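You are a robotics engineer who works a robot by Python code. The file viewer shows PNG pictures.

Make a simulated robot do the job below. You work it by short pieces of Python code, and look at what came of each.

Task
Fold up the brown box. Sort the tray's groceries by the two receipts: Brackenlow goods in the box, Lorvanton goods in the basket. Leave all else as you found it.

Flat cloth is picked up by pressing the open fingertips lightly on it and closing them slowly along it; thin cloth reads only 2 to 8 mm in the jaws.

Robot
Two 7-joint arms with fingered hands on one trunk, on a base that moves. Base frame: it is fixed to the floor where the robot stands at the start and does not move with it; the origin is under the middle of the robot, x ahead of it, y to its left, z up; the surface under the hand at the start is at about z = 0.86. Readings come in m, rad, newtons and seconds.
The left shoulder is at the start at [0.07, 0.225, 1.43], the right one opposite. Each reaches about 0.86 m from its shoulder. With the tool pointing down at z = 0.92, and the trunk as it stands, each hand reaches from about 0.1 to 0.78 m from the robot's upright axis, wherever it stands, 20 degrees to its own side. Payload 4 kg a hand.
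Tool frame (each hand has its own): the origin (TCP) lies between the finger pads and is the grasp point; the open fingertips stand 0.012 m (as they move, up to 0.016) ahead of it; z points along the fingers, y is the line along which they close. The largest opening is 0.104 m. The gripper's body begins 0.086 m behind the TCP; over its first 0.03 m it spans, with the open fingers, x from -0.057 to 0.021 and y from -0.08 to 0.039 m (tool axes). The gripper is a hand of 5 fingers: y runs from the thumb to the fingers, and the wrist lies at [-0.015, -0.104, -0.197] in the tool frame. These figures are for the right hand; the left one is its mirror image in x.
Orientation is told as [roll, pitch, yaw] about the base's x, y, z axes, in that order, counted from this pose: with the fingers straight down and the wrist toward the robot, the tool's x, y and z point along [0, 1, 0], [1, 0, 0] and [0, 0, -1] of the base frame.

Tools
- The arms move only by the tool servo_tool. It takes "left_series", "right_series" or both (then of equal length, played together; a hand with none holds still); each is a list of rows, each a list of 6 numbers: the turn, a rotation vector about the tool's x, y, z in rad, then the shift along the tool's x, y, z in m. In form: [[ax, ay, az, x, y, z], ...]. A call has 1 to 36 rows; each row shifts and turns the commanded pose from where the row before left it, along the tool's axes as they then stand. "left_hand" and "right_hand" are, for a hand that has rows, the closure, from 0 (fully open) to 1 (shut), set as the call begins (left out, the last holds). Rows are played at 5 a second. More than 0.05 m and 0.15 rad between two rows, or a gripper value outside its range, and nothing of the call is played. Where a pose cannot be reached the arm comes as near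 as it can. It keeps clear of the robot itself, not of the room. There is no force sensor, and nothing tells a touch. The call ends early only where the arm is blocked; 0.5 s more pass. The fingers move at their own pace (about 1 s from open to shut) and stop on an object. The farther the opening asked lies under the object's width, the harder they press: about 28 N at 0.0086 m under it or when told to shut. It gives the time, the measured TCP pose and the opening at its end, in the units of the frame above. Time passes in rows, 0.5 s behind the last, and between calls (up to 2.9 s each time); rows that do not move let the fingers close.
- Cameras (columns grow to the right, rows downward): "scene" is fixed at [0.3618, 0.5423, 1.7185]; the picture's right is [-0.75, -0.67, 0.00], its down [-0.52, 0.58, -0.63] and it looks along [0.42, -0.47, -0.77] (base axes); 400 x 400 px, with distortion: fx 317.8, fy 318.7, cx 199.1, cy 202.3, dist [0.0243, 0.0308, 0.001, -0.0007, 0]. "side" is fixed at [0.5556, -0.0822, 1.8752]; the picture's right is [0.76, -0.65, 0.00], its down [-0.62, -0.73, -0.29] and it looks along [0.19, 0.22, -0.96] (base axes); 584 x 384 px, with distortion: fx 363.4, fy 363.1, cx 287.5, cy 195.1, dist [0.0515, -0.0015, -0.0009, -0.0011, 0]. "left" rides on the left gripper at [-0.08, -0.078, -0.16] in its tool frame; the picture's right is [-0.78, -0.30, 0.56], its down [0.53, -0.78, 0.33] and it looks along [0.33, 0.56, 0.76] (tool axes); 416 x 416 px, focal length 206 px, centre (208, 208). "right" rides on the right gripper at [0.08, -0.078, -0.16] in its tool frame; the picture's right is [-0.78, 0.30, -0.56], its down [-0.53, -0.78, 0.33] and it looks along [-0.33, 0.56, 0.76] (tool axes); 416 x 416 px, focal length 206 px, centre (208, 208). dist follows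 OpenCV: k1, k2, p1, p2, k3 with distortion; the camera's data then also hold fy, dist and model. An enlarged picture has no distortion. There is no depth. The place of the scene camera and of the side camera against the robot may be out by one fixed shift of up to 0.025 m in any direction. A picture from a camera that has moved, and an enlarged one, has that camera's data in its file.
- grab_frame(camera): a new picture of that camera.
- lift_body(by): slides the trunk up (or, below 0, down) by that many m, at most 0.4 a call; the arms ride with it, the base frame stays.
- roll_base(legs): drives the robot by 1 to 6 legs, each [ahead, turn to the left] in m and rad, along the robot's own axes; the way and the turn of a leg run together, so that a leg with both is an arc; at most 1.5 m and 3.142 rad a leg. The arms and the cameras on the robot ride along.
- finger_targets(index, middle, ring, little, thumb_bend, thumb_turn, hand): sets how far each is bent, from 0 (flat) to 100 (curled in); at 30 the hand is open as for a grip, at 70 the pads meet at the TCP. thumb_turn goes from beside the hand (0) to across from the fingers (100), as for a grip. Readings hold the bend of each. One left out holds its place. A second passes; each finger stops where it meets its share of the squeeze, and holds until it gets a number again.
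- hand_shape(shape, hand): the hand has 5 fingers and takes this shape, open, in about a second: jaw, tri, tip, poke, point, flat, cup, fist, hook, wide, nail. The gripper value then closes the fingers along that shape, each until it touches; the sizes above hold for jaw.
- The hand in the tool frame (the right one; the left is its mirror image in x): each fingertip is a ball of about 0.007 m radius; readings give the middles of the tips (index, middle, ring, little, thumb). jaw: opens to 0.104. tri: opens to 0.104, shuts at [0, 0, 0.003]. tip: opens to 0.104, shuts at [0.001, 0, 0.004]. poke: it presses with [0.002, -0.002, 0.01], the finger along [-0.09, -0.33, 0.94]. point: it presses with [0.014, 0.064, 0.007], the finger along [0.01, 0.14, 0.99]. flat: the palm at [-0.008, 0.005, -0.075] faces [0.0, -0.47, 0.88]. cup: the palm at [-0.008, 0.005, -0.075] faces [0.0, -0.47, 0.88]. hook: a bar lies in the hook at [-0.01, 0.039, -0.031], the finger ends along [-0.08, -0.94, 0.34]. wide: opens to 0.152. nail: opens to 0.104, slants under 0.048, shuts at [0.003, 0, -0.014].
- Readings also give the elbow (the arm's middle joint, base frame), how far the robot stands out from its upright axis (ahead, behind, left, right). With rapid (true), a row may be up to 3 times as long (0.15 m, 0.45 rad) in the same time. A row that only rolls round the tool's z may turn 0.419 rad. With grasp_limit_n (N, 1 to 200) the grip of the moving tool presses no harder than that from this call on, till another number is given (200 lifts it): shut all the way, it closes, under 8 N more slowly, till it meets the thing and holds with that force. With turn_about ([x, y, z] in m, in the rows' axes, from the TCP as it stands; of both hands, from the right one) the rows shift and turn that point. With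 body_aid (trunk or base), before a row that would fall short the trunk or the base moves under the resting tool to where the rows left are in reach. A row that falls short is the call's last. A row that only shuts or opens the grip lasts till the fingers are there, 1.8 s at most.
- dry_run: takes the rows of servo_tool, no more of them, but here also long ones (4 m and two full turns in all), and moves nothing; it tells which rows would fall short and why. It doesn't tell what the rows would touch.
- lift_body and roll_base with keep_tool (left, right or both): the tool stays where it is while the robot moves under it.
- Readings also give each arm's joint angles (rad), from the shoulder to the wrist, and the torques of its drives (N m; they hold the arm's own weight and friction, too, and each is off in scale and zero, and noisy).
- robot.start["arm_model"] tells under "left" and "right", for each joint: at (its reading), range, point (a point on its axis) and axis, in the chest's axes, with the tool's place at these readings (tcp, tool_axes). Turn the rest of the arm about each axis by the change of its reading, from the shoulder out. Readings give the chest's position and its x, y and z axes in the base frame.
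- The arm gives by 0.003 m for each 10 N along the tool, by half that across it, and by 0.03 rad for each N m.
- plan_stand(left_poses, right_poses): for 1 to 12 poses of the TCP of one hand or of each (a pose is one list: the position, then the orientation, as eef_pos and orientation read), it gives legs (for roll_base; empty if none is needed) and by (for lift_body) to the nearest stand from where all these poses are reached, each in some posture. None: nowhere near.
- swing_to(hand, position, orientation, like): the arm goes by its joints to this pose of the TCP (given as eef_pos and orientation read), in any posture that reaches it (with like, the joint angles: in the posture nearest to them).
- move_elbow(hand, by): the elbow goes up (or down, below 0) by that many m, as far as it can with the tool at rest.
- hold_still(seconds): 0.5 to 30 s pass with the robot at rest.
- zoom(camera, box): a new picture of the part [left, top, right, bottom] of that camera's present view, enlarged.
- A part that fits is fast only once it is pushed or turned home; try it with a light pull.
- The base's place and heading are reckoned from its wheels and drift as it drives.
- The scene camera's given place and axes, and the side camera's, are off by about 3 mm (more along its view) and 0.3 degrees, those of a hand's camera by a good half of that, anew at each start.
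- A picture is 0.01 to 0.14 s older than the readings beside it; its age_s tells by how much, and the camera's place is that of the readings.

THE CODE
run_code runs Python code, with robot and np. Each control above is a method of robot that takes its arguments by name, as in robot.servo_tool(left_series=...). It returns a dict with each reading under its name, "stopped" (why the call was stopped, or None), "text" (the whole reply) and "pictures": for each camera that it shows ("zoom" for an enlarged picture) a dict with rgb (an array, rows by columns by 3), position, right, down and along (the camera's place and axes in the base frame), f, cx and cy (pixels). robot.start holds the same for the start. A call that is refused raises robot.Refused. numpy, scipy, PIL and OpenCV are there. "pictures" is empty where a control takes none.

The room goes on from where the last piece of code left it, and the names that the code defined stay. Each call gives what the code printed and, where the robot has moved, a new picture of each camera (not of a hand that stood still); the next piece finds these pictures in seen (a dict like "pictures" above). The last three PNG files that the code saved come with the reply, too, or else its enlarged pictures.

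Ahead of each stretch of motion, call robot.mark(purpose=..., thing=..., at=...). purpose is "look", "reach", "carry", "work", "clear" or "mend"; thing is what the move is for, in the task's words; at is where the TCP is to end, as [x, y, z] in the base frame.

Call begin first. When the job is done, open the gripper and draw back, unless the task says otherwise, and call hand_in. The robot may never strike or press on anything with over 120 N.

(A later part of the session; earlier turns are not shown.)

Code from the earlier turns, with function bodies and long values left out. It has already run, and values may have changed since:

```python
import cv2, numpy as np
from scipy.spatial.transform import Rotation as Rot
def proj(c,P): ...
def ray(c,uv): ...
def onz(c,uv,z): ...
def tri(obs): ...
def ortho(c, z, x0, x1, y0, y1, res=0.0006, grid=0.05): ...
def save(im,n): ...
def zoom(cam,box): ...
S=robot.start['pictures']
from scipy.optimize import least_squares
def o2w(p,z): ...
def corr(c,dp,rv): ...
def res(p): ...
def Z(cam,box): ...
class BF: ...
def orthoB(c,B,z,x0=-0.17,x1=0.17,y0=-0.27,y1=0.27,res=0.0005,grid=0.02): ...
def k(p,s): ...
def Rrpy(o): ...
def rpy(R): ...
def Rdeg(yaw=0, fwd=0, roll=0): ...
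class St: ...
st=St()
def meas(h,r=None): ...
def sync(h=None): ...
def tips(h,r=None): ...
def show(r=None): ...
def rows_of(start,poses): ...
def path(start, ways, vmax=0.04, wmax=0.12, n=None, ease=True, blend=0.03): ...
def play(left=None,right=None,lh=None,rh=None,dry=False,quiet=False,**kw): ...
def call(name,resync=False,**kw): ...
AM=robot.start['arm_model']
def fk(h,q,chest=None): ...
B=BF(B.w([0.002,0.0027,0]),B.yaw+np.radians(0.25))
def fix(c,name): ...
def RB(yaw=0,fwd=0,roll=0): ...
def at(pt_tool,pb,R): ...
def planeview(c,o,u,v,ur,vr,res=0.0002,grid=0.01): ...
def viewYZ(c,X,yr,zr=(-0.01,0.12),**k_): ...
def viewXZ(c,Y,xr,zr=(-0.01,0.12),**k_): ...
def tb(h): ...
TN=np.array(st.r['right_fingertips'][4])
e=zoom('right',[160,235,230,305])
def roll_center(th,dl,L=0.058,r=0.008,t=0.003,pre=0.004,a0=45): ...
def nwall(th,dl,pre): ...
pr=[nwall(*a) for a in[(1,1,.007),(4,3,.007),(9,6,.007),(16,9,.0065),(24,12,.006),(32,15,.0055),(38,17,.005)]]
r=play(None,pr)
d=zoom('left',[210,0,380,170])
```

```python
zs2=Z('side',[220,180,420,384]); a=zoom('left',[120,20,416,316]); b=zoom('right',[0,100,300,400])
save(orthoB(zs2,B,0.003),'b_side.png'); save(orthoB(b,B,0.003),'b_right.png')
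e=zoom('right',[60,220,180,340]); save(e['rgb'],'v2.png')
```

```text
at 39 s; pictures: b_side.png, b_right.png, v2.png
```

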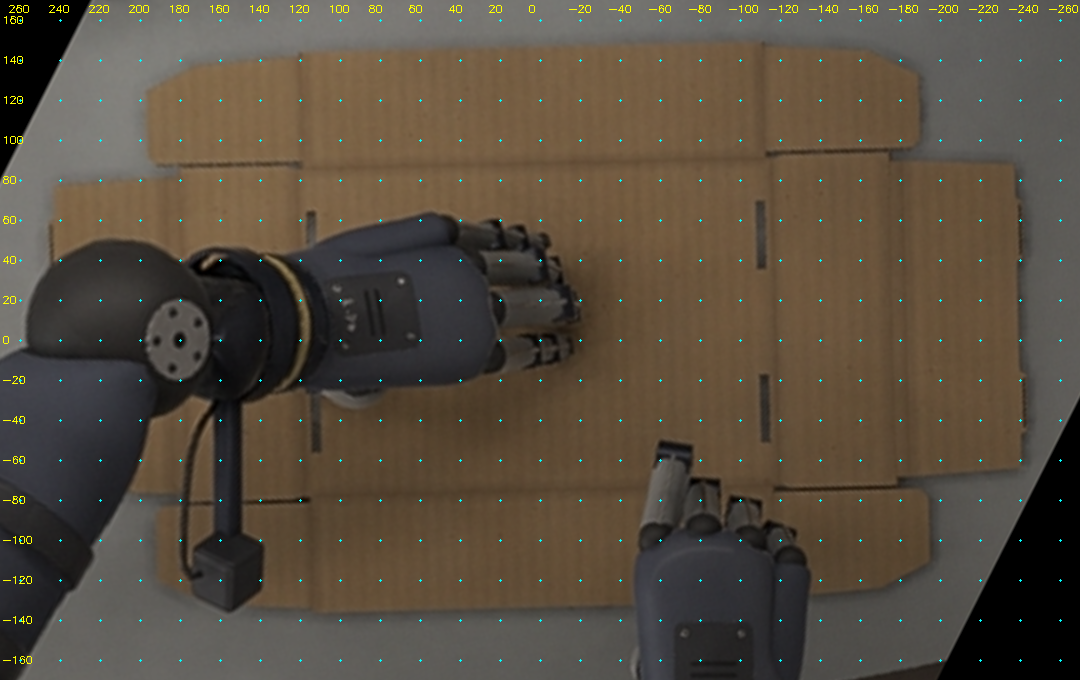

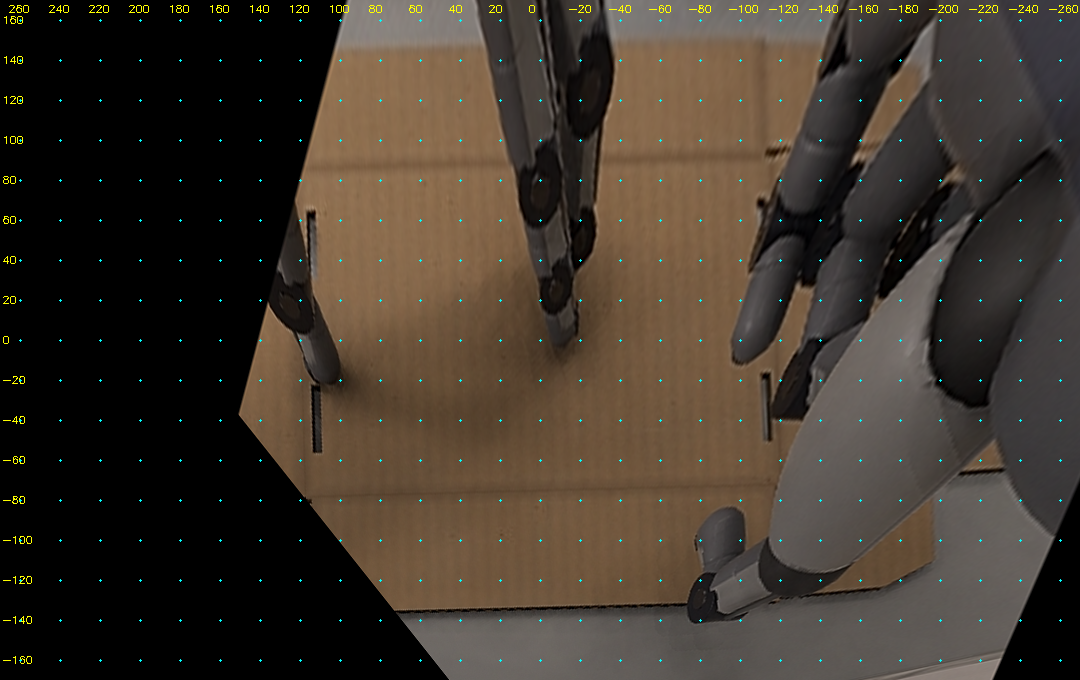

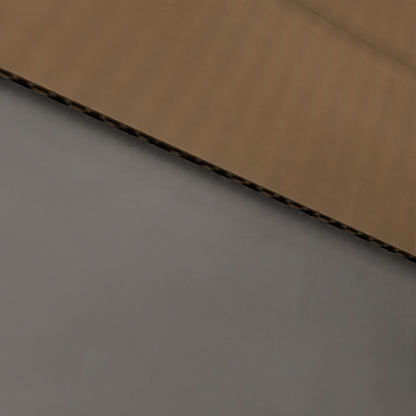

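```python
B=BF(B.w([0.0065,0.0013,0]),B.yaw+np.radians(1.45))
g=robot.grab_frame(camera='right')['pictures']['right']; gl=robot.grab_frame(camera='left')['pictures']['left']
save(np.vstack([ortho(g,0.859,0.40,0.56,-0.35,0.25),ortho(gl,0.859,0.40,0.56,-0.35,0.25),ortho(fix(S['side'],'side'),0.859,0.40,0.56,-0.35,0.25)]),'v1.png')
save(cv2.resize(S['left']['rgb'][130:330,200:416],None,fx=4,fy=4,interpolation=cv2.INTER_CUBIC),'v2.png')
print(B.c,np.degrees(B.yaw))
```

```text
[ 0.6668 -0.0699  0.859 ] -11.7
at 42 s; pictures: v1.png, v2.png
```

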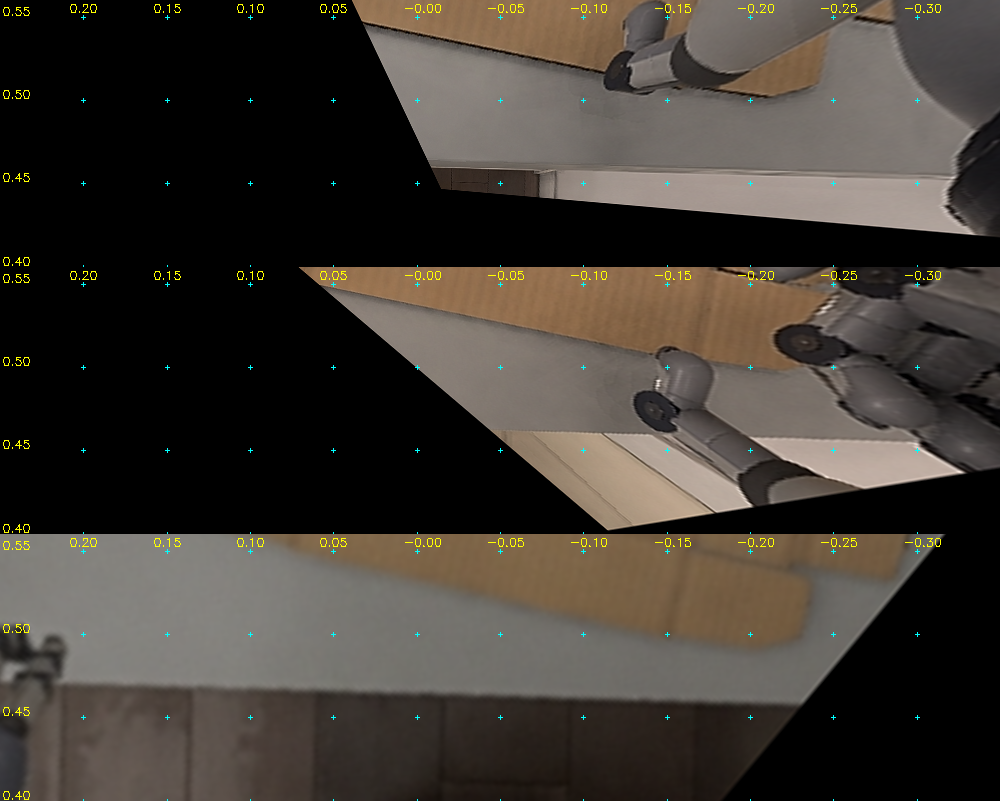

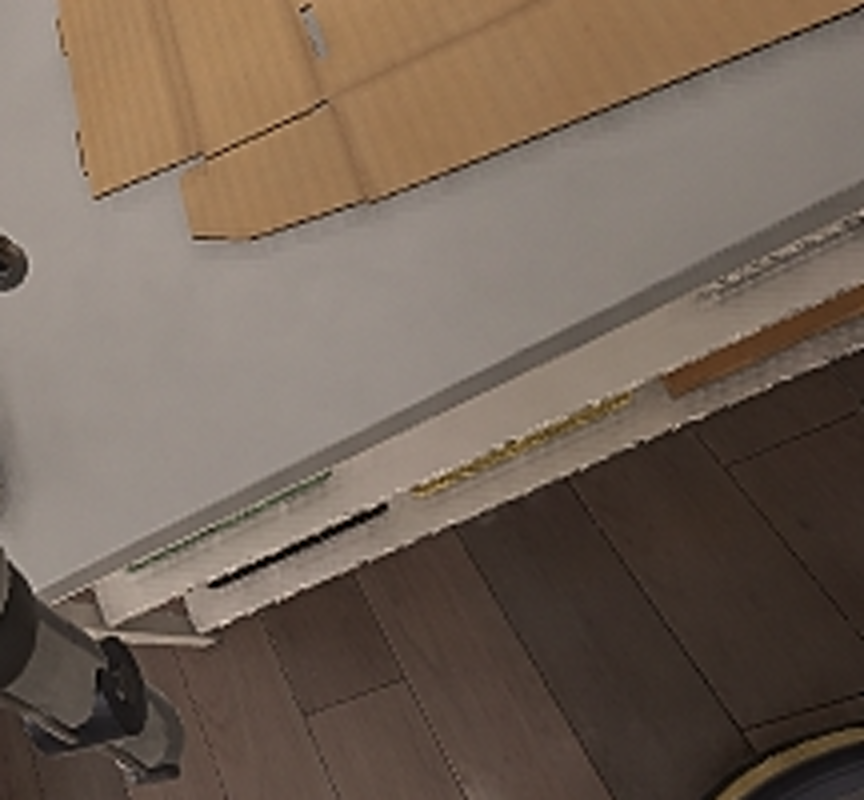

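```python
Bn=BF([0.5185,-0.04,0.859],np.radians(-1.6))
def carry_pose(pose,Ba,Bb): return (Bb.w(Ba.b(pose[0])),Bb.R@Ba.R.T@pose[1])
Lt=carry_pose(meas('left'),B,Bn); Lt[0][2]=0.8670; Lt=(Lt[0],Bn.R@Rdeg(-80,0.5))
Bold=B; B=Bn
Rpre=at(TN,[-0.165,-0.07,0.02],RB(0,28))
Rend=at(TN,[-0.07,-0.22,-0.012],RB(0,28))
B=Bold
pl=path(st.cmd['left'],[Lt],vmax=0.02); pr=path(st.cmd['right'],[Rpre],n=len(pl))
play(pl,pr,dry=True)
def ik(h,pose,q0,w=0.02,chest=None):
    q0=np.array(q0); lo,hi=np.array(AM[h]['range']).T
    def f(q):
        p,R,_=fk(h,q,chest); return np.r_[(p-pose[0])*10,Rot.from_matrix(R.T@pose[1]).as_rotvec()*2,w*(q-q0)]
    s=least_squares(f,np.clip(q0,lo+1e-3,hi-1e-3),bounds=(lo,hi)); return s.x,np.linalg.norm(s.fun[:6])
q=st.r['right_joint angles']
for P_ in pr+path(Rpre,[Rend]): 
    q,e=ik('right',P_,q)
    print(q.round(2),round(e,3),fk('right',q)[2][[3,5]].round(2).tolist())
```

```text
every row is in reach
left fingertips at the last pose, as now bent (base frame): [[0.508, -0.049, 0.864], [0.524, -0.047, 0.863], [0.541, -0.046, 0.867], [0.556, -0.041, 0.886], [0.496, 0.065, 0.865]]
right fingertips at the last pose, as now bent (base frame): [[0.399, -0.106, 0.904], [0.356, -0.115, 0.919], [0.35, -0.131, 0.925], [0.345, -0.143, 0.93], [0.351, -0.104, 0.88]]
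[-0.2   0.26 -0.49  1.7  -0.71 -0.63  1.04] 0.0 [[0.08, -0.18, 1.11], [0.37, -0.09, 1.04]]
[-0.26  0.28 -0.48  1.73 -0.76 -0.58  1.07] 0.0 [[0.06, -0.18, 1.12], [0.35, -0.09, 1.03]]
[-0.32  0.29 -0.46  1.75 -0.81 -0.53  1.11] 0.0 [[0.04, -0.19, 1.12], [0.33, -0.1, 1.03]]
[-0.39  0.3  -0.44  1.77 -0.88 -0.47  1.15] 0.0 [[0.02, -0.18, 1.13], [0.31, -0.1, 1.03]]
[-0.46  0.29 -0.4   1.79 -0.96 -0.41  1.19] 0.0 [[0.01, -0.18, 1.14], [0.28, -0.1, 1.02]]
[-0.53  0.27 -0.36  1.8  -1.06 -0.33  1.25] 0.0 [[-0.01, -0.17, 1.14], [0.26, -0.11, 1.02]]
[-0.6   0.23 -0.28  1.81 -1.19 -0.22  1.32] 0.0 [[-0.03, -0.15, 1.15], [0.24, -0.11, 1.01]]
[-0.65  0.24 -0.27  1.81 -1.48 -0.19  1.6 ] 0.001 [[-0.05, -0.15, 1.16], [0.22, -0.11, 1.01]]
[-0.66  0.33 -0.34  1.8  -1.65 -0.27  1.82] 0.001 [[-0.05, -0.18, 1.17], [0.21, -0.12, 1.01]]
[-0.66  0.37 -0.37  1.8  -1.7  -0.3   1.9 ] 0.0 [[-0.05, -0.19, 1.17], [0.2, -0.12, 1.0]]
[-0.64  0.39 -0.36  1.78 -1.68 -0.28  1.91] 0.0 [[-0.04, -0.2, 1.17], [0.21, -0.13, 1.0]]
[-0.58  0.43 -0.33  1.74 -1.67 -0.25  1.97] 0.0 [[-0.03, -0.22, 1.17], [0.22, -0.16, 0.99]]
[-0.52  0.48 -0.33  1.69 -1.68 -0.24  2.05] 0.0 [[-0.01, -0.24, 1.16], [0.24, -0.19, 0.99]]
[-0.45  0.54 -0.36  1.63 -1.71 -0.24  2.16] 0.0 [[0.01, -0.26, 1.16], [0.25, -0.21, 0.98]]
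[-0.37  0.61 -0.41  1.55 -1.75 -0.25  2.29] 0.0 [[0.03, -0.28, 1.17], [0.27, -0.24, 0.98]]
[-0.31  0.66 -0.46  1.49 -1.8  -0.27  2.41] 0.0 [[0.04, -0.3, 1.17], [0.28, -0.26, 0.97]]
[-0.27  0.68 -0.49  1.46 -1.82 -0.28  2.46] 0.0 [[0.05, -0.3, 1.17], [0.29, -0.27, 0.97]]
at 44 s; pictures: scene, side
```

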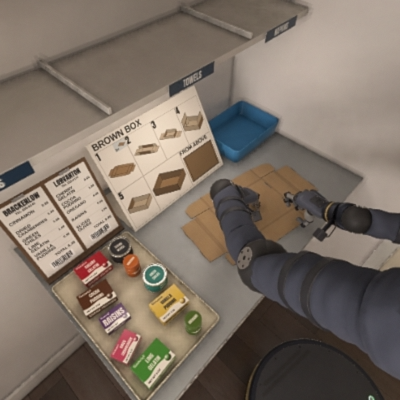

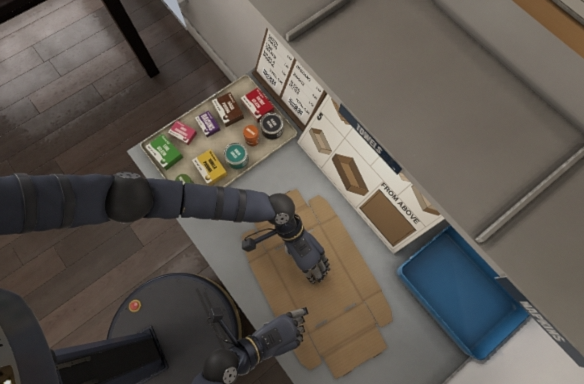

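```python
Lt[0][2]=0.868
B=Bn; Rpre=at(TN,[-0.170,-0.07,0.012],RB(0,33)); B=Bold
L1=(st.cmd['left'][0]+[-0.005,0,0.0025],st.cmd['left'][1])
pl=[L1]+path(L1,[Lt],vmax=0.018); pr=path(st.cmd['right'],[Rpre],n=len(pl))
robot.mark(purpose="carry",thing="brown box blank, to the table's edge",at=list(map(float,Lt[0])))
r=play(pl,pr); B=Bn; print(tb('left')); print(tb('right'))
zs2=Z('side',[160,200,400,384]); save(orthoB(zs2,B,0.003),'b_side.png')
```

```text
t 48.0 stopped None base [0.1246, 0.1162, -0.197] chest z 1.4299
left [0.5072 0.0068 0.8723] [  0.3  -1.4 -81.5] err mm [ 3.5 -2.3  4.3] deg [-0.8 -0.5  0.1] open 0.0935 bend [30.0, 30.0, 30.0, 30.0, 38.0, 97.0] elbow [0.3512, 0.3817, 1.1261]
right [ 0.3764 -0.1072  0.8752] [  0.1 -32.8  -1.4] err mm [-1.4 -0.8  1.9] deg [0.1 0.2 0.2] open 0.0405 bend [65.0, 93.0, 95.0, 96.0, 44.0, 100.0] elbow [-0.0369, -0.2261, 1.1766]
[[-0.0084 -0.0118  0.0114]
 [ 0.0084 -0.0101  0.0112]
 [ 0.0254 -0.0079  0.015 ]
 [ 0.0389 -0.0013  0.0343]
 [-0.0224  0.1012  0.0118]]
[[-0.125  -0.0701  0.0434]
 [-0.1686 -0.0811  0.0537]
 [-0.1763 -0.0964  0.0581]
 [-0.1807 -0.1085  0.0642]
 [-0.1705 -0.0708  0.0152]]
at 49 s; pictures: scene, right, left, side, b_side.png
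```

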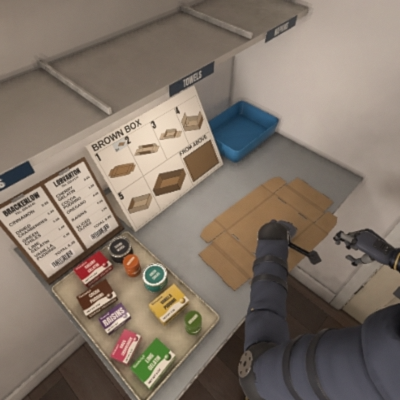

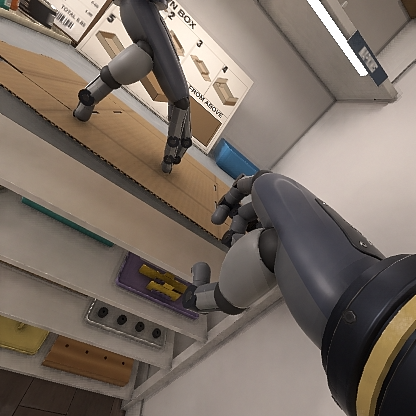

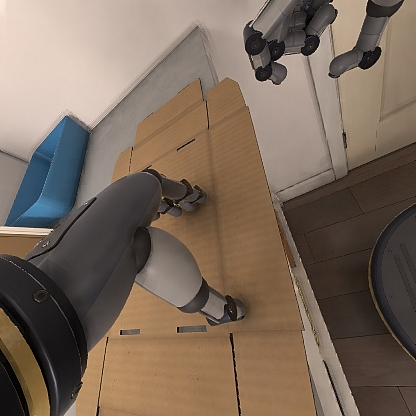

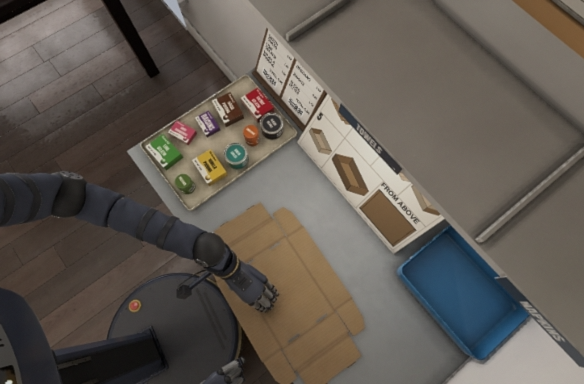

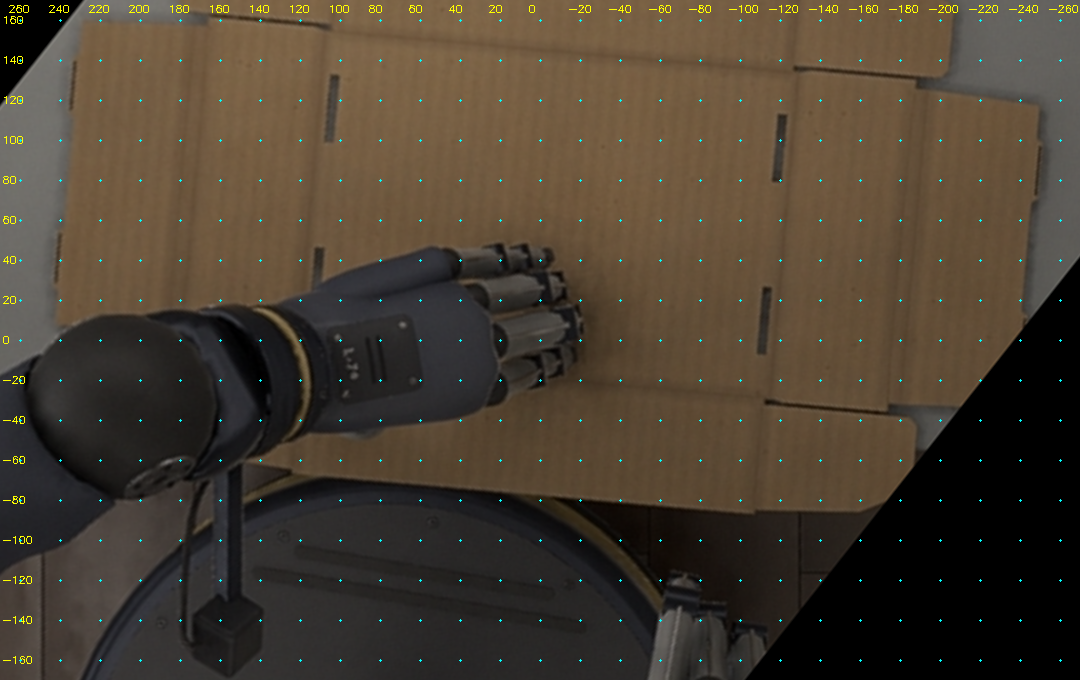

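```python
B=BF(Bn.w([0.0629,-0.0043,0]),Bn.yaw+np.radians(-5.1))
L0=(st.cmd['left'][0]+[0.003,0,0.016],st.cmd['left'][1])
Lp=(B.w([0.0,0.050,0.0085]),RB(-88,0.8))
pl=[L0]+path(L0,[(B.w([0.0,0.050,0.026]),RB(-88,0.8))],vmax=0.03,ease=False)+[(B.w([0.0,0.050,0.016]),RB(-88,0.8)),Lp,Lp]
Ra=at(TN,[-0.155,-0.07,-0.0135],RB(0,33)); Rb=at(TN,[-0.128,-0.07,-0.0135],RB(0,33))
pr=path(st.cmd['right'],[at(TN,[-0.18,-0.07,-0.008],RB(0,33)),Ra,Rb],n=len(pl),blend=0.01)
robot.mark(purpose="reach",thing="brown box, near side wall",at=list(map(float,Rb[0])))
r=play(pl,pr,lh=0.0); print(tb('left')); print(tb('right'))
zs2=Z('side',[180,190,400,384]); save(orthoB(zs2,B,0.003),'b_side.png')
```

```text
t 51.1 stopped None base [0.1246, 0.1162, -0.197] chest z 1.4295
left [0.5903 0.0018 0.8728] [  0.2  -1.3 -94.6] err mm [ 3.2 -1.8  5.3] deg [-0.5 -0.2  0.1] open 0.101 bend [30.0, 30.0, 30.0, 30.0, 32.0, 99.0] elbow [0.42, 0.3362, 1.1578]
right [ 0.4773 -0.1044  0.8478] [  0.1 -33.1  -6.5] err mm [0.4 0.2 0. ] deg [ 0.1 -0.1  0.2] open 0.0405 bend [65.0, 93.0, 95.0, 96.0, 44.0, 100.0] elbow [0.0307, -0.1687, 1.1221]
[[-0.0006 -0.0097  0.0118]
 [ 0.0166 -0.01    0.0124]
 [ 0.0335 -0.0105  0.0154]
 [ 0.0478 -0.006   0.0347]
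 [ 0.002   0.1084  0.0111]]
[[-0.0814 -0.0691  0.016 ]
 [-0.1251 -0.0801  0.0262]
 [-0.1327 -0.0954  0.0305]
 [-0.1371 -0.1075  0.0366]
 [-0.1267 -0.0698 -0.0123]]
at 51 s; pictures: scene, right, left, side, b_side.png
```

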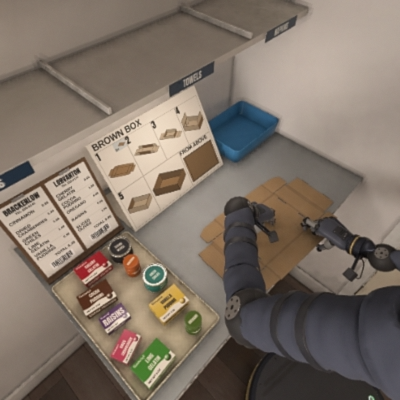

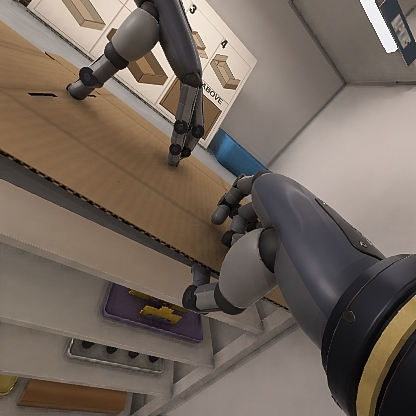

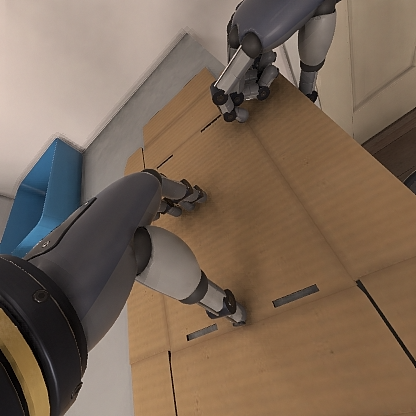

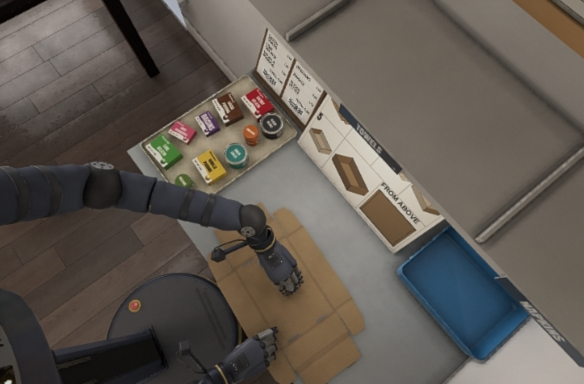

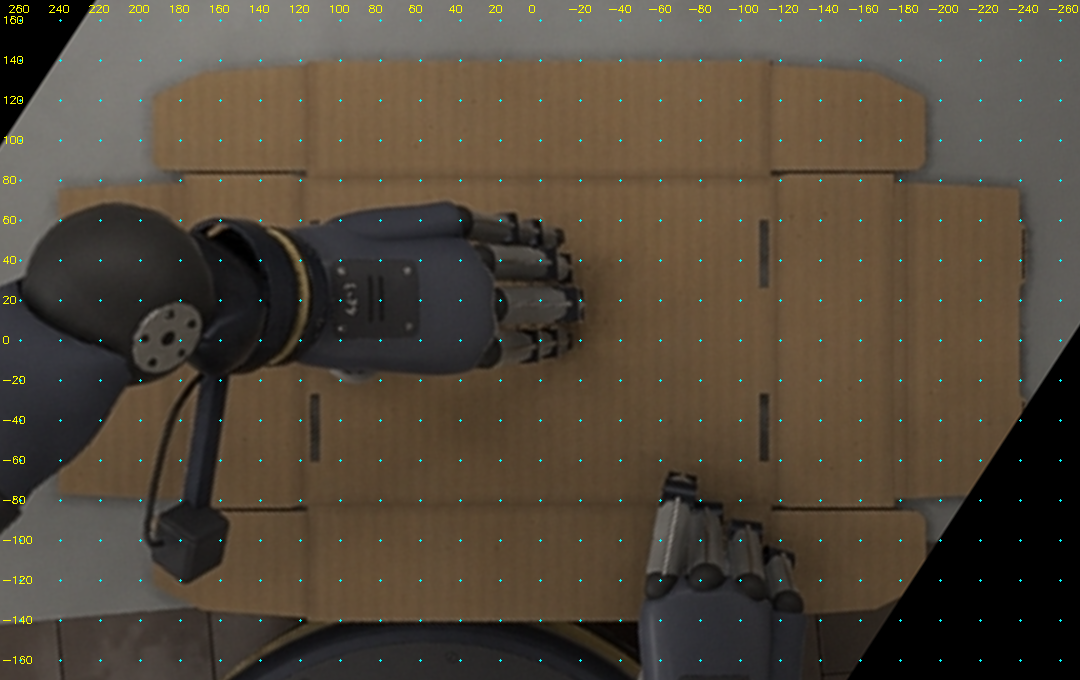

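```python
def arcpt(th,rad,off):  # (outward, up) of a ball centre on the outer face of a panel folded by th degrees
    T=np.radians(th); return np.array([rad*np.cos(T)+off*np.sin(T), 0.0015+rad*np.sin(T)-off*np.cos(T)])
def nw(th,rad=0.045):
    c=arcpt(th,rad,0.0095); return at(TN,[-0.082-c[0],-0.07,c[1]],RB(0,33))
pr=[nw(t) for t in (4,14,27,41,55,69,83,96,107,114)]
robot.mark(purpose="work",thing="brown box, near side wall",at=list(map(float,pr[-1][0])))
r=play(None,pr); print(tb('right'))
```

```text
t 53.6 stopped None base [0.1246, 0.1162, -0.197] chest z 1.431
left [0.5917 0.0027 0.8727] [  0.6  -1.3 -94.4] err mm [ 4.6 -0.9  5.2] deg [-0.6 -0.6  0.3] open 0.0972 bend [30.0, 28.0, 30.0, 30.0, 35.0, 98.0] elbow [0.4246, 0.3343, 1.1607]
right [ 0.5295 -0.1121  0.9092] [  0.1 -33.1  -6.5] err mm [-2.7 -1.   1.5] deg [ 0.1 -0.1  0.3] open 0.0411 bend [65.0, 93.0, 95.0, 96.0, 45.0, 100.0] elbow [0.0487, -0.1667, 1.122]
[[-0.0286 -0.0706  0.0774]
 [-0.0723 -0.0816  0.0876]
 [-0.0799 -0.097   0.0919]
 [-0.0843 -0.1091  0.098 ]
 [-0.0749 -0.0686  0.0492]]
at 54 s; pictures: scene, right, left, side
```

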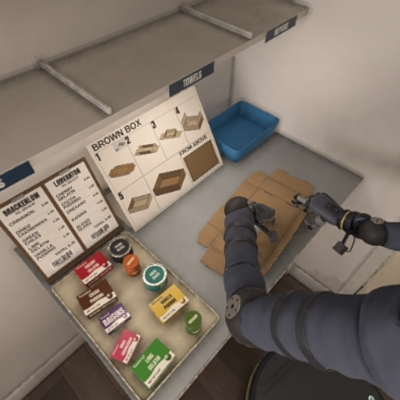

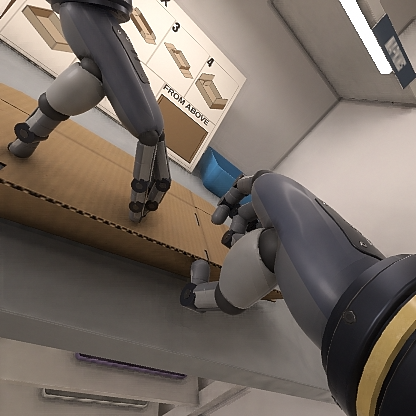

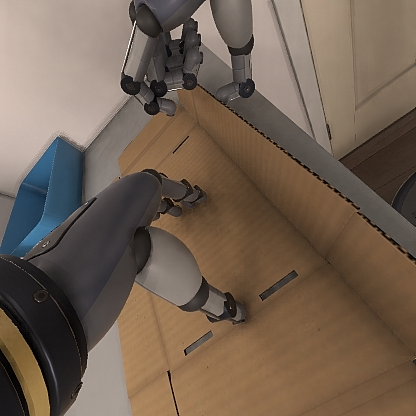

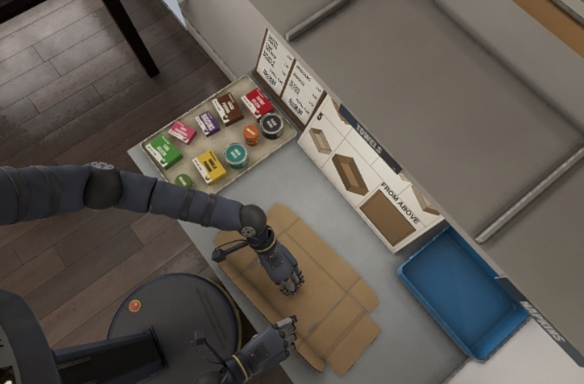

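```python
def model(B,aN=0,aF=0,ears=(0,0,0,0),L=(0,0,0),R=(0,0,0)):
    # ears: NL,NR,FL,FR ; L,R: outer, strip, inner (degrees). returns polylines in the base frame (top/inner face)
    h=0.0015; out={}
    out['floor']=[[-.082,-.1185,.003],[.082,-.1185,.003],[.082,.1185,.003],[-.082,.1185,.003],[-.082,-.1185,.003]]
    for sy in(1,-1):
        for sx in(1,-1): out['slot%d%d'%(sx,sy)]=[[sx*x,sy*y,.003] for x,y in[(.027,.110),(.060,.110),(.060,.115),(.027,.115),(.027,.110)]]
    for nm,sx,a,es in(('N',-1,aN,ears[:2]),('F',1,aF,ears[2:])):
        T=np.radians(a); e=np.array([sx*np.cos(T),0,np.sin(T)]); n=np.array([-sx*np.sin(T),0,np.cos(T)]); o=np.array([sx*.082,0,h]); y=np.array([0,1.,0])
        out[nm]=[o+y*.115,o+y*.115+e*.058,o-y*.115+e*.058,o-y*.115]
        for sy,b in zip((1,-1),es):
            U=np.radians(b); d=sy*y*np.cos(U)+n*np.sin(U)
            out[nm+'LR'[sy<0]]=[o+sy*y*.115+e*v+d*u for u,v in[(0,.003),(.074,.003),(.078,.007),(.078,.041),(.053,.053),(0,.056)]]
    for nm,sy,A in(('L',1,L),('R',-1,R)):
        p=np.array([0,sy*.1185,h]); T=0; x=np.array([1.,0,0])
        for i,(ln,w0,w1) in enumerate([(.0585,.083,.083),(.007,.080,.080),(.056,.080,.077)]):
            T+=np.radians(A[i]); q=p+ln*np.array([0,sy*np.cos(T),np.sin(T)])
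            out[nm+str(i)]=[p+x*w0,q+x*w1,q-x*w1,p-x*w0]; p=q
    return {k_:np.array(v)@B.R.T+B.c for k_,v in out.items()}
def overlay(c,M,s=2,col=(0,255,255)):
    im=cv2.resize(c['rgb'],None,fx=s,fy=s,interpolation=cv2.INTER_CUBIC); im=np.ascontiguousarray((255*(im/255.)**0.8).astype(np.uint8))
    for v in M.values():
        for a,b in zip(v[:-1],v[1:]):
            P=a+(b-a)*np.linspace(0,1,max(2,int(np.linalg.norm(b-a)/0.005)))[:,None]
            ok=((P-c['position'])@c['along'])>0.02
            for u in (proj(c,P)[ok]+0.5)*s-0.5:
                if abs(u).max()<1e4: cv2.circle(im,(int(round(u[0])),int(round(u[1]))),1,col,-1)
    return im
def grab(cam): return fix(robot.grab_frame(camera=cam)['pictures'][cam],cam)
zs2=Z('side',[180,190,400,384]); save(orthoB(zs2,B,0.003,x0=-0.15,x1=0.22),'b_side.png')
gl=grab('left'); save(orthoB(gl,B,0.003,x0=-0.15,x1=0.22),'b_left.png')
```

```text
at 57 s; pictures: b_side.png, b_left.png
```

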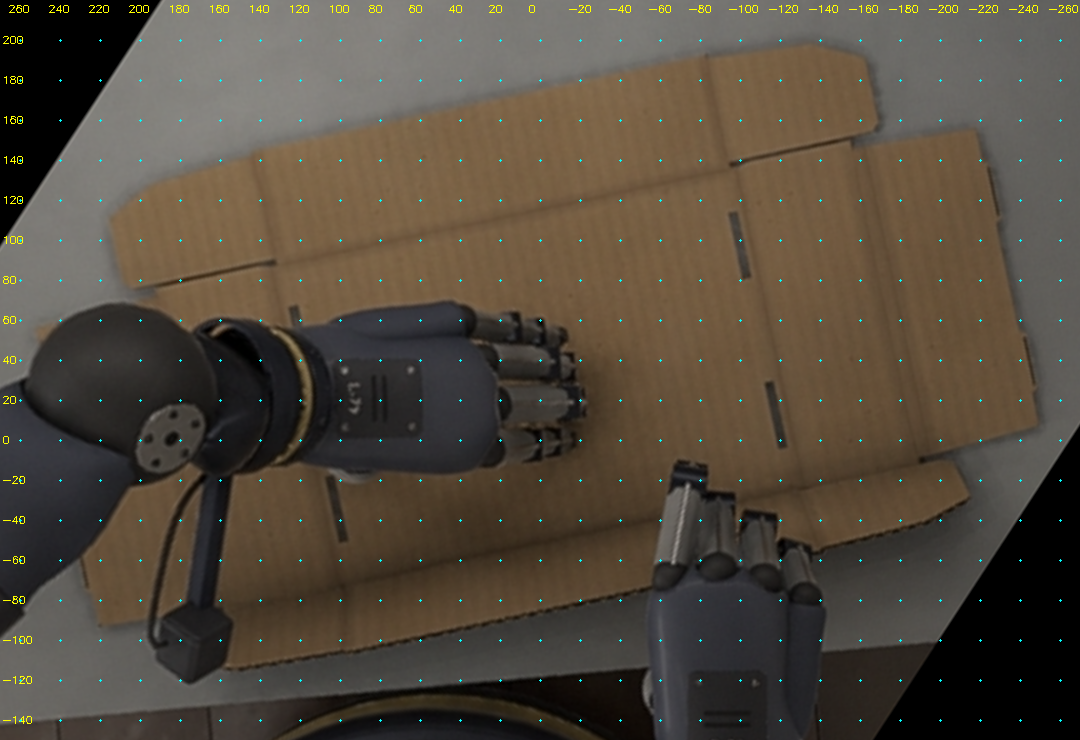

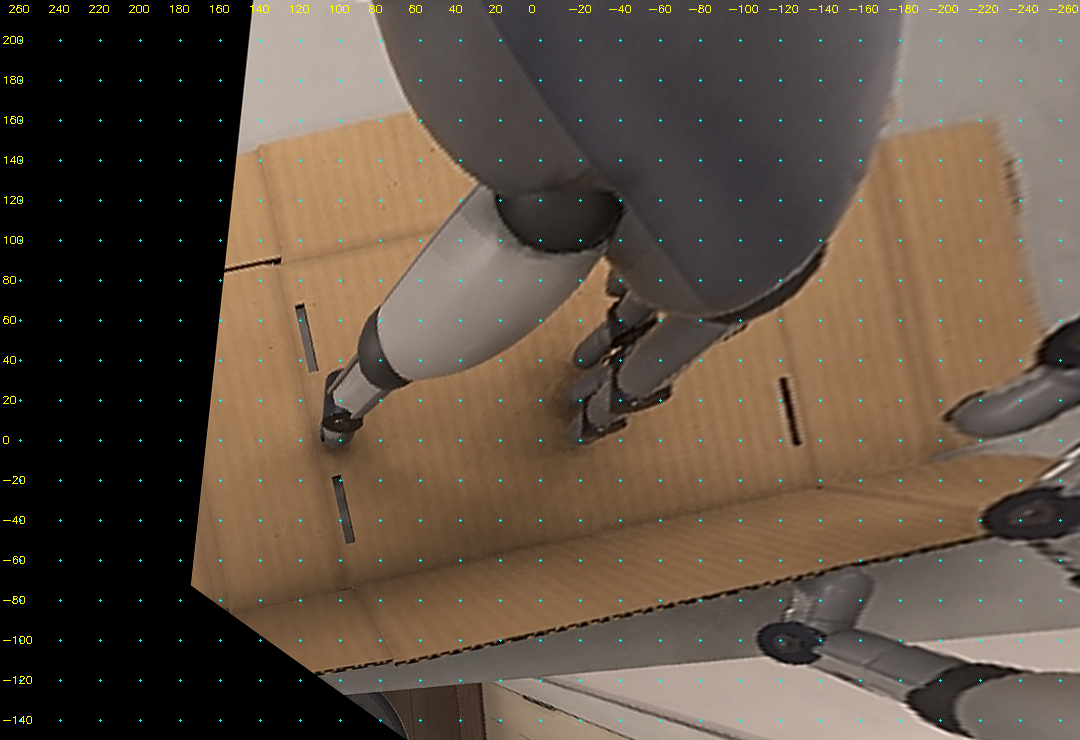

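```python
Bprev=B; B=BF(B.w([0.0315,0.0009,0]),B.yaw+np.radians(12.2))
print(tb('left'),tb('right'))
def tilt_about(pose,pt_tool,rv_tool,dz=0):
    p,R=pose; w=p+R@np.array(pt_tool); R2=R@Rot.from_rotvec(rv_tool).as_matrix(); return (w-R2@np.array(pt_tool)+[0,0,dz],R2)
Lp2=tilt_about(st.cmd['left'],[0,-0.059,0.002],[np.radians(3.5),0,0],-0.004)
print('finger z change',(Lp2[0]+Lp2[1]@[0,0.059,0.004]-st.cmd['left'][0]-st.cmd['left'][1]@[0,0.059,0.004]))
def nw(th,Y,yaw,rad=0.046):
    c=arcpt(th,rad,0.0095); return at(TN,[-0.082-c[0],Y,c[1]],RB(yaw,33))
pr=[nw(60,-0.045,-12),nw(61,-0.044,-10),nw(68,-0.043,-8),nw(79,-0.042,-6),nw(91,-0.042,-4),nw(103,-0.042,-2),nw(113,-0.042,0),nw(121,-0.042,0)]
r=play([Lp2],pr,dry=True)
```

```text
[[-0.0319 -0.0028  0.0117]
 [-0.0162 -0.009   0.0119]
 [ 0.0012 -0.0108  0.0155]
 [ 0.016  -0.0093  0.0349]
 [-0.0066  0.1106  0.0102]] [[-0.0739 -0.0572  0.0774]
 [-0.1189 -0.0587  0.0876]
 [-0.1296 -0.0721  0.0919]
 [-0.1365 -0.0831  0.098 ]
 [-0.1187 -0.0454  0.0492]]
finger z change [ 0.      0.0002 -0.0112]
every row is in reach
left fingertips at the last pose, as now bent (base frame): [[0.577, -0.053, 0.854], [0.594, -0.055, 0.853], [0.611, -0.058, 0.857], [0.626, -0.057, 0.876], [0.593, 0.06, 0.861]]
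right fingertips at the last pose, as now bent (base frame): [[0.596, -0.092, 0.934], [0.553, -0.106, 0.945], [0.548, -0.123, 0.95], [0.544, -0.135, 0.955], [0.549, -0.094, 0.905]]
at 59 s; pictures: scene, left, side
```

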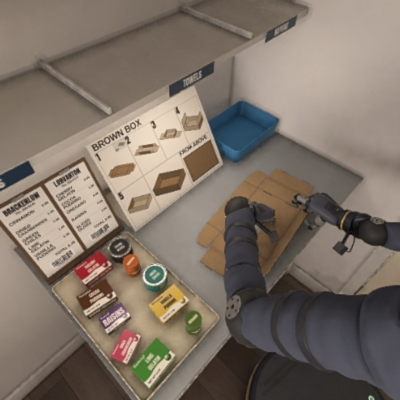

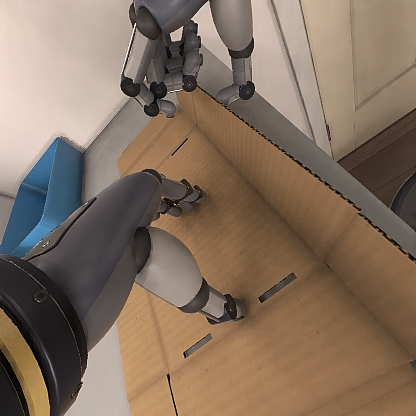

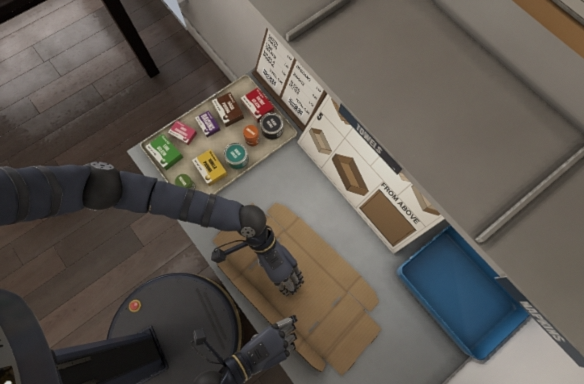

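```python
robot.mark(purpose="work",thing="brown box, near side wall",at=list(map(float,pr[-1][0])))
r=play([Lp2],pr); print(tb('left')); print(tb('right')); print(r['left_joint torques'],r['right_joint torques'])
zs2=Z('side',[180,190,400,384]); save(orthoB(zs2,B,0.003),'b_side.png')
```

```text
t 62.1 stopped None base [0.1246, 0.1162, -0.197] chest z 1.4294
left [0.5911 0.0017 0.8739] [  0.9  -0.4 -94.4] err mm [ 4.  -1.8 14. ] deg [-3.2 -0.7  0.3] open 0.1038 bend [30.0, 30.0, 30.0, 30.0, 30.0, 97.0] elbow [0.4249, 0.3313, 1.1578]
right [ 0.5761 -0.093   0.9099] [ -0.3 -33.1   5.8] err mm [-5.5  1.3  2.8] deg [-0.2 -0.1  0.1] open 0.0405 bend [65.0, 93.0, 95.0, 96.0, 45.0, 100.0] elbow [0.1063, -0.2222, 1.1204]
[[-0.0326 -0.0037  0.0119]
 [-0.0154 -0.0082  0.0112]
 [ 0.0005 -0.0117  0.0159]
 [ 0.0151 -0.0105  0.0354]
 [-0.0059  0.1112  0.0125]]
[[-0.0256 -0.0393  0.0781]
 [-0.0693 -0.0502  0.0883]
 [-0.0769 -0.0655  0.0927]
 [-0.0814 -0.0776  0.0989]
 [-0.072  -0.0353  0.0493]]
[4.49, 0.97, -1.98, -1.51, -1.47, -0.95, -0.04] [5.96, 0.78, 2.0, 8.43, -0.22, 0.4, 0.03]
at 62 s; pictures: scene, right, left, side, b_side.png
```

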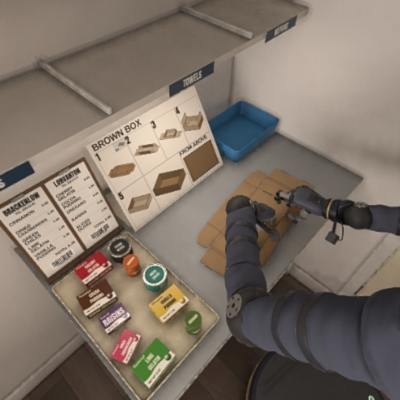

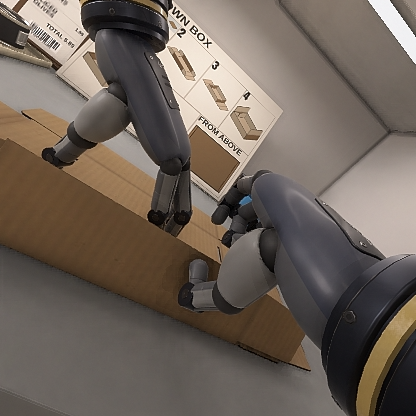

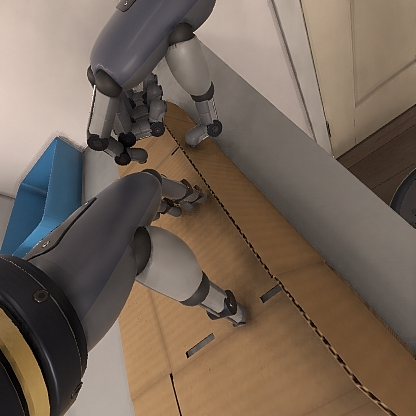

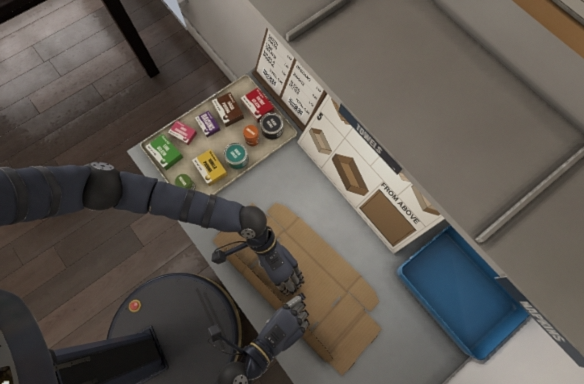

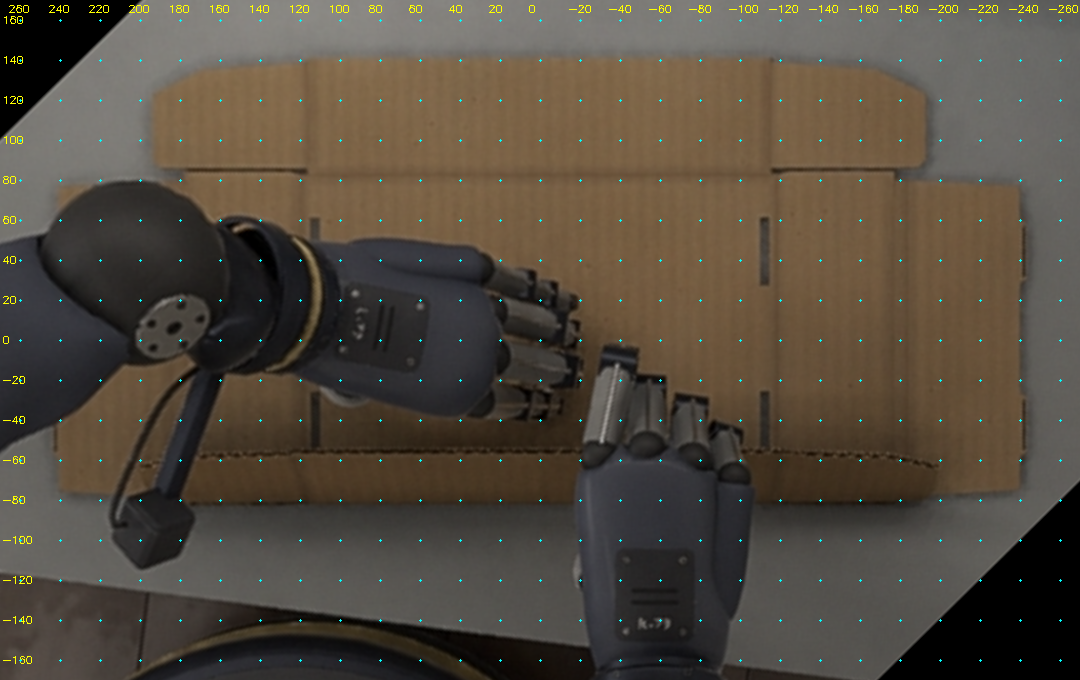

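```python
pr=[nw(108,-0.042,0),nw(90,-0.042,0),nw(72,-0.042,0,0.05),nw(60,-0.042,0,0.054)]
robot.mark(purpose="clear",thing="brown box, near side wall",at=list(map(float,pr[-1][0])))
r=play(None,pr); print(tb('right'))
zs2=Z('side',[180,190,400,384]); save(orthoB(zs2,B,0.058),'b_side.png')
save(overlay(grab('left'),model(B,aN=85)),'v1.png')
```

```text
t 64.2 stopped None base [0.1246, 0.1162, -0.197] chest z 1.4306
left [0.5911 0.002  0.8735] [  0.9  -0.4 -94.5] err mm [ 4.  -1.5 13.6] deg [-3.2 -0.6  0.1] open 0.1038 bend [30.0, 30.0, 30.0, 30.0, 30.0, 97.0] elbow [0.4249, 0.3313, 1.1578]
right [ 0.5312 -0.099   0.9042] [ -0.3 -33.1   5.7] err mm [ 0.1  0.2 -0.6] deg [-0.2 -0.1  0. ] open 0.0405 bend [65.0, 93.0, 95.0, 96.0, 43.0, 100.0] elbow [0.0597, -0.2093, 1.1244]
[[-0.0708 -0.041   0.0724]
 [-0.1146 -0.0518  0.0826]
 [-0.1223 -0.0671  0.087 ]
 [-0.1267 -0.0791  0.0932]
 [-0.1175 -0.0416  0.0426]]
at 64 s; pictures: scene, right, side, b_side.png, v1.png
```

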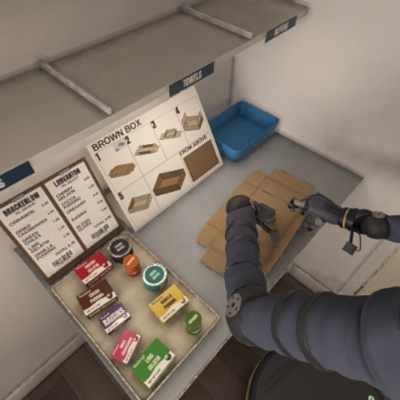

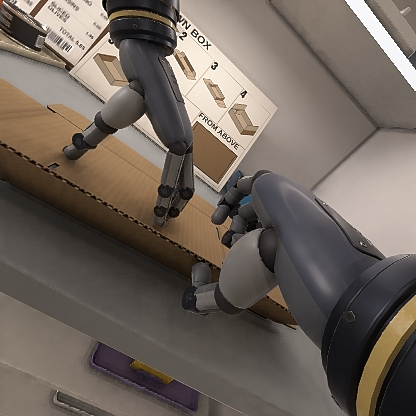

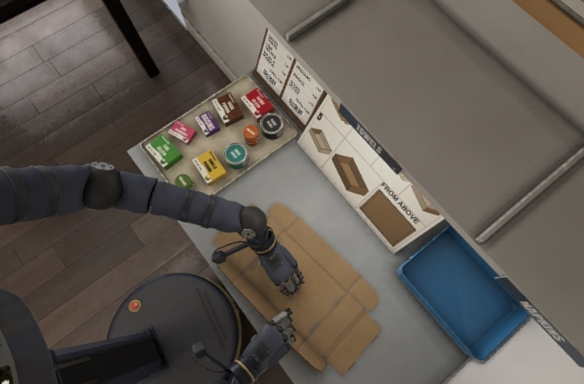

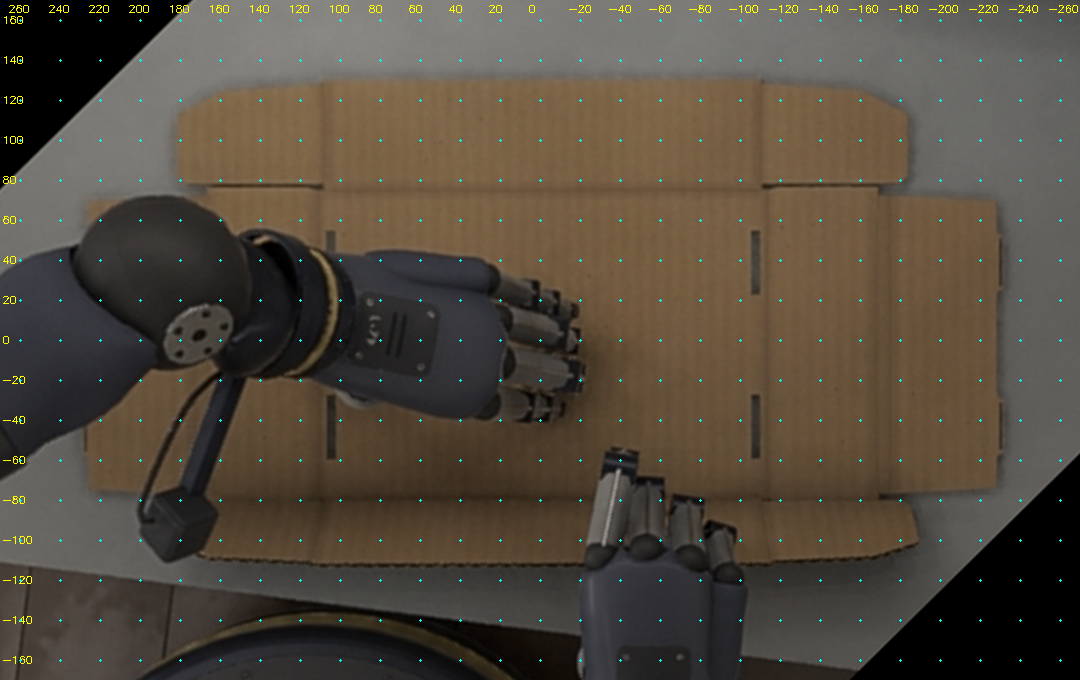

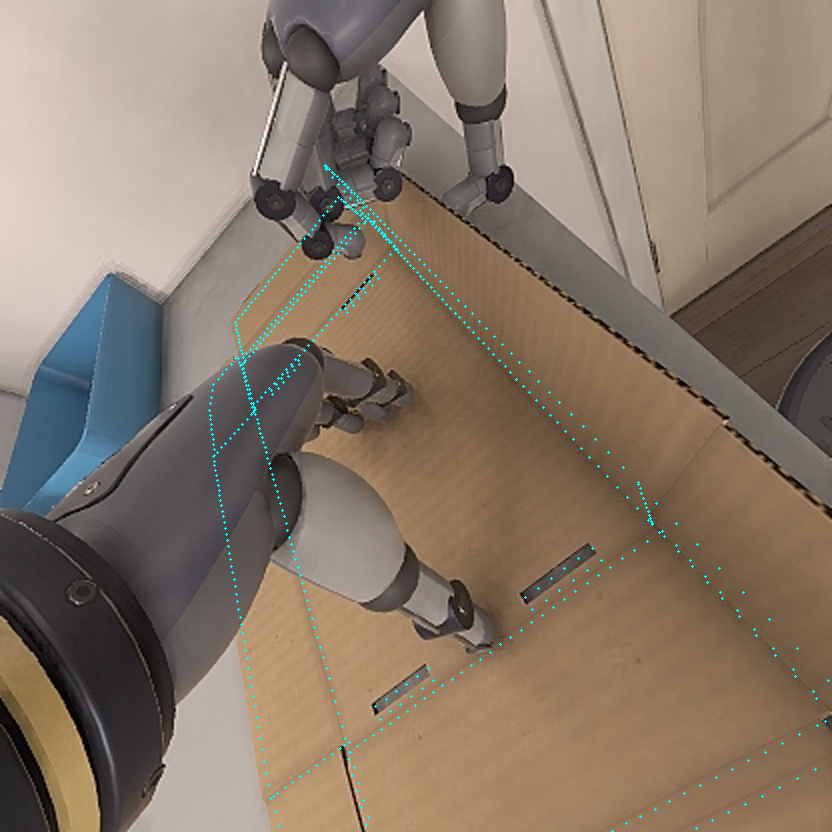

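```python
pr=[nw(48,-0.042,0,0.054),nw(36,-0.042,0,0.054),nw(27,-0.042,0,0.054)]
robot.mark(purpose="clear",thing="brown box, near side wall",at=list(map(float,pr[-1][0])))
r=play(None,pr); print(tb('right'))
zs2=Z('side',[180,190,400,384]); save(orthoB(zs2,B,0.04),'b_side.png')
save(overlay(grab('left'),model(B,aN=45)),'v1.png')
```

```text
t 65.2 stopped None base [0.1246, 0.1162, -0.197] chest z 1.4307
left [0.5906 0.0019 0.8737] [  0.9  -0.3 -94.7] err mm [ 3.5 -1.6 13.8] deg [-3.  -0.6  0. ] open 0.1037 bend [30.0, 30.0, 30.0, 30.0, 30.0, 97.0] elbow [0.4241, 0.3321, 1.1618]
right [ 0.5132 -0.1004  0.8789] [ -0.3 -33.1   5.8] err mm [-0.8  0.4  0.1] deg [-0.2 -0.1  0.1] open 0.0404 bend [65.0, 93.0, 95.0, 96.0, 44.0, 100.0] elbow [0.04, -0.1362, 1.1188]
[[-0.0889 -0.0406  0.0471]
 [-0.132  -0.0505  0.0575]
 [-0.1403 -0.0668  0.0617]
 [-0.1447 -0.0789  0.0679]
 [-0.1347 -0.0391  0.0175]]
at 65 s; pictures: scene, right, side, b_side.png, v1.png
```

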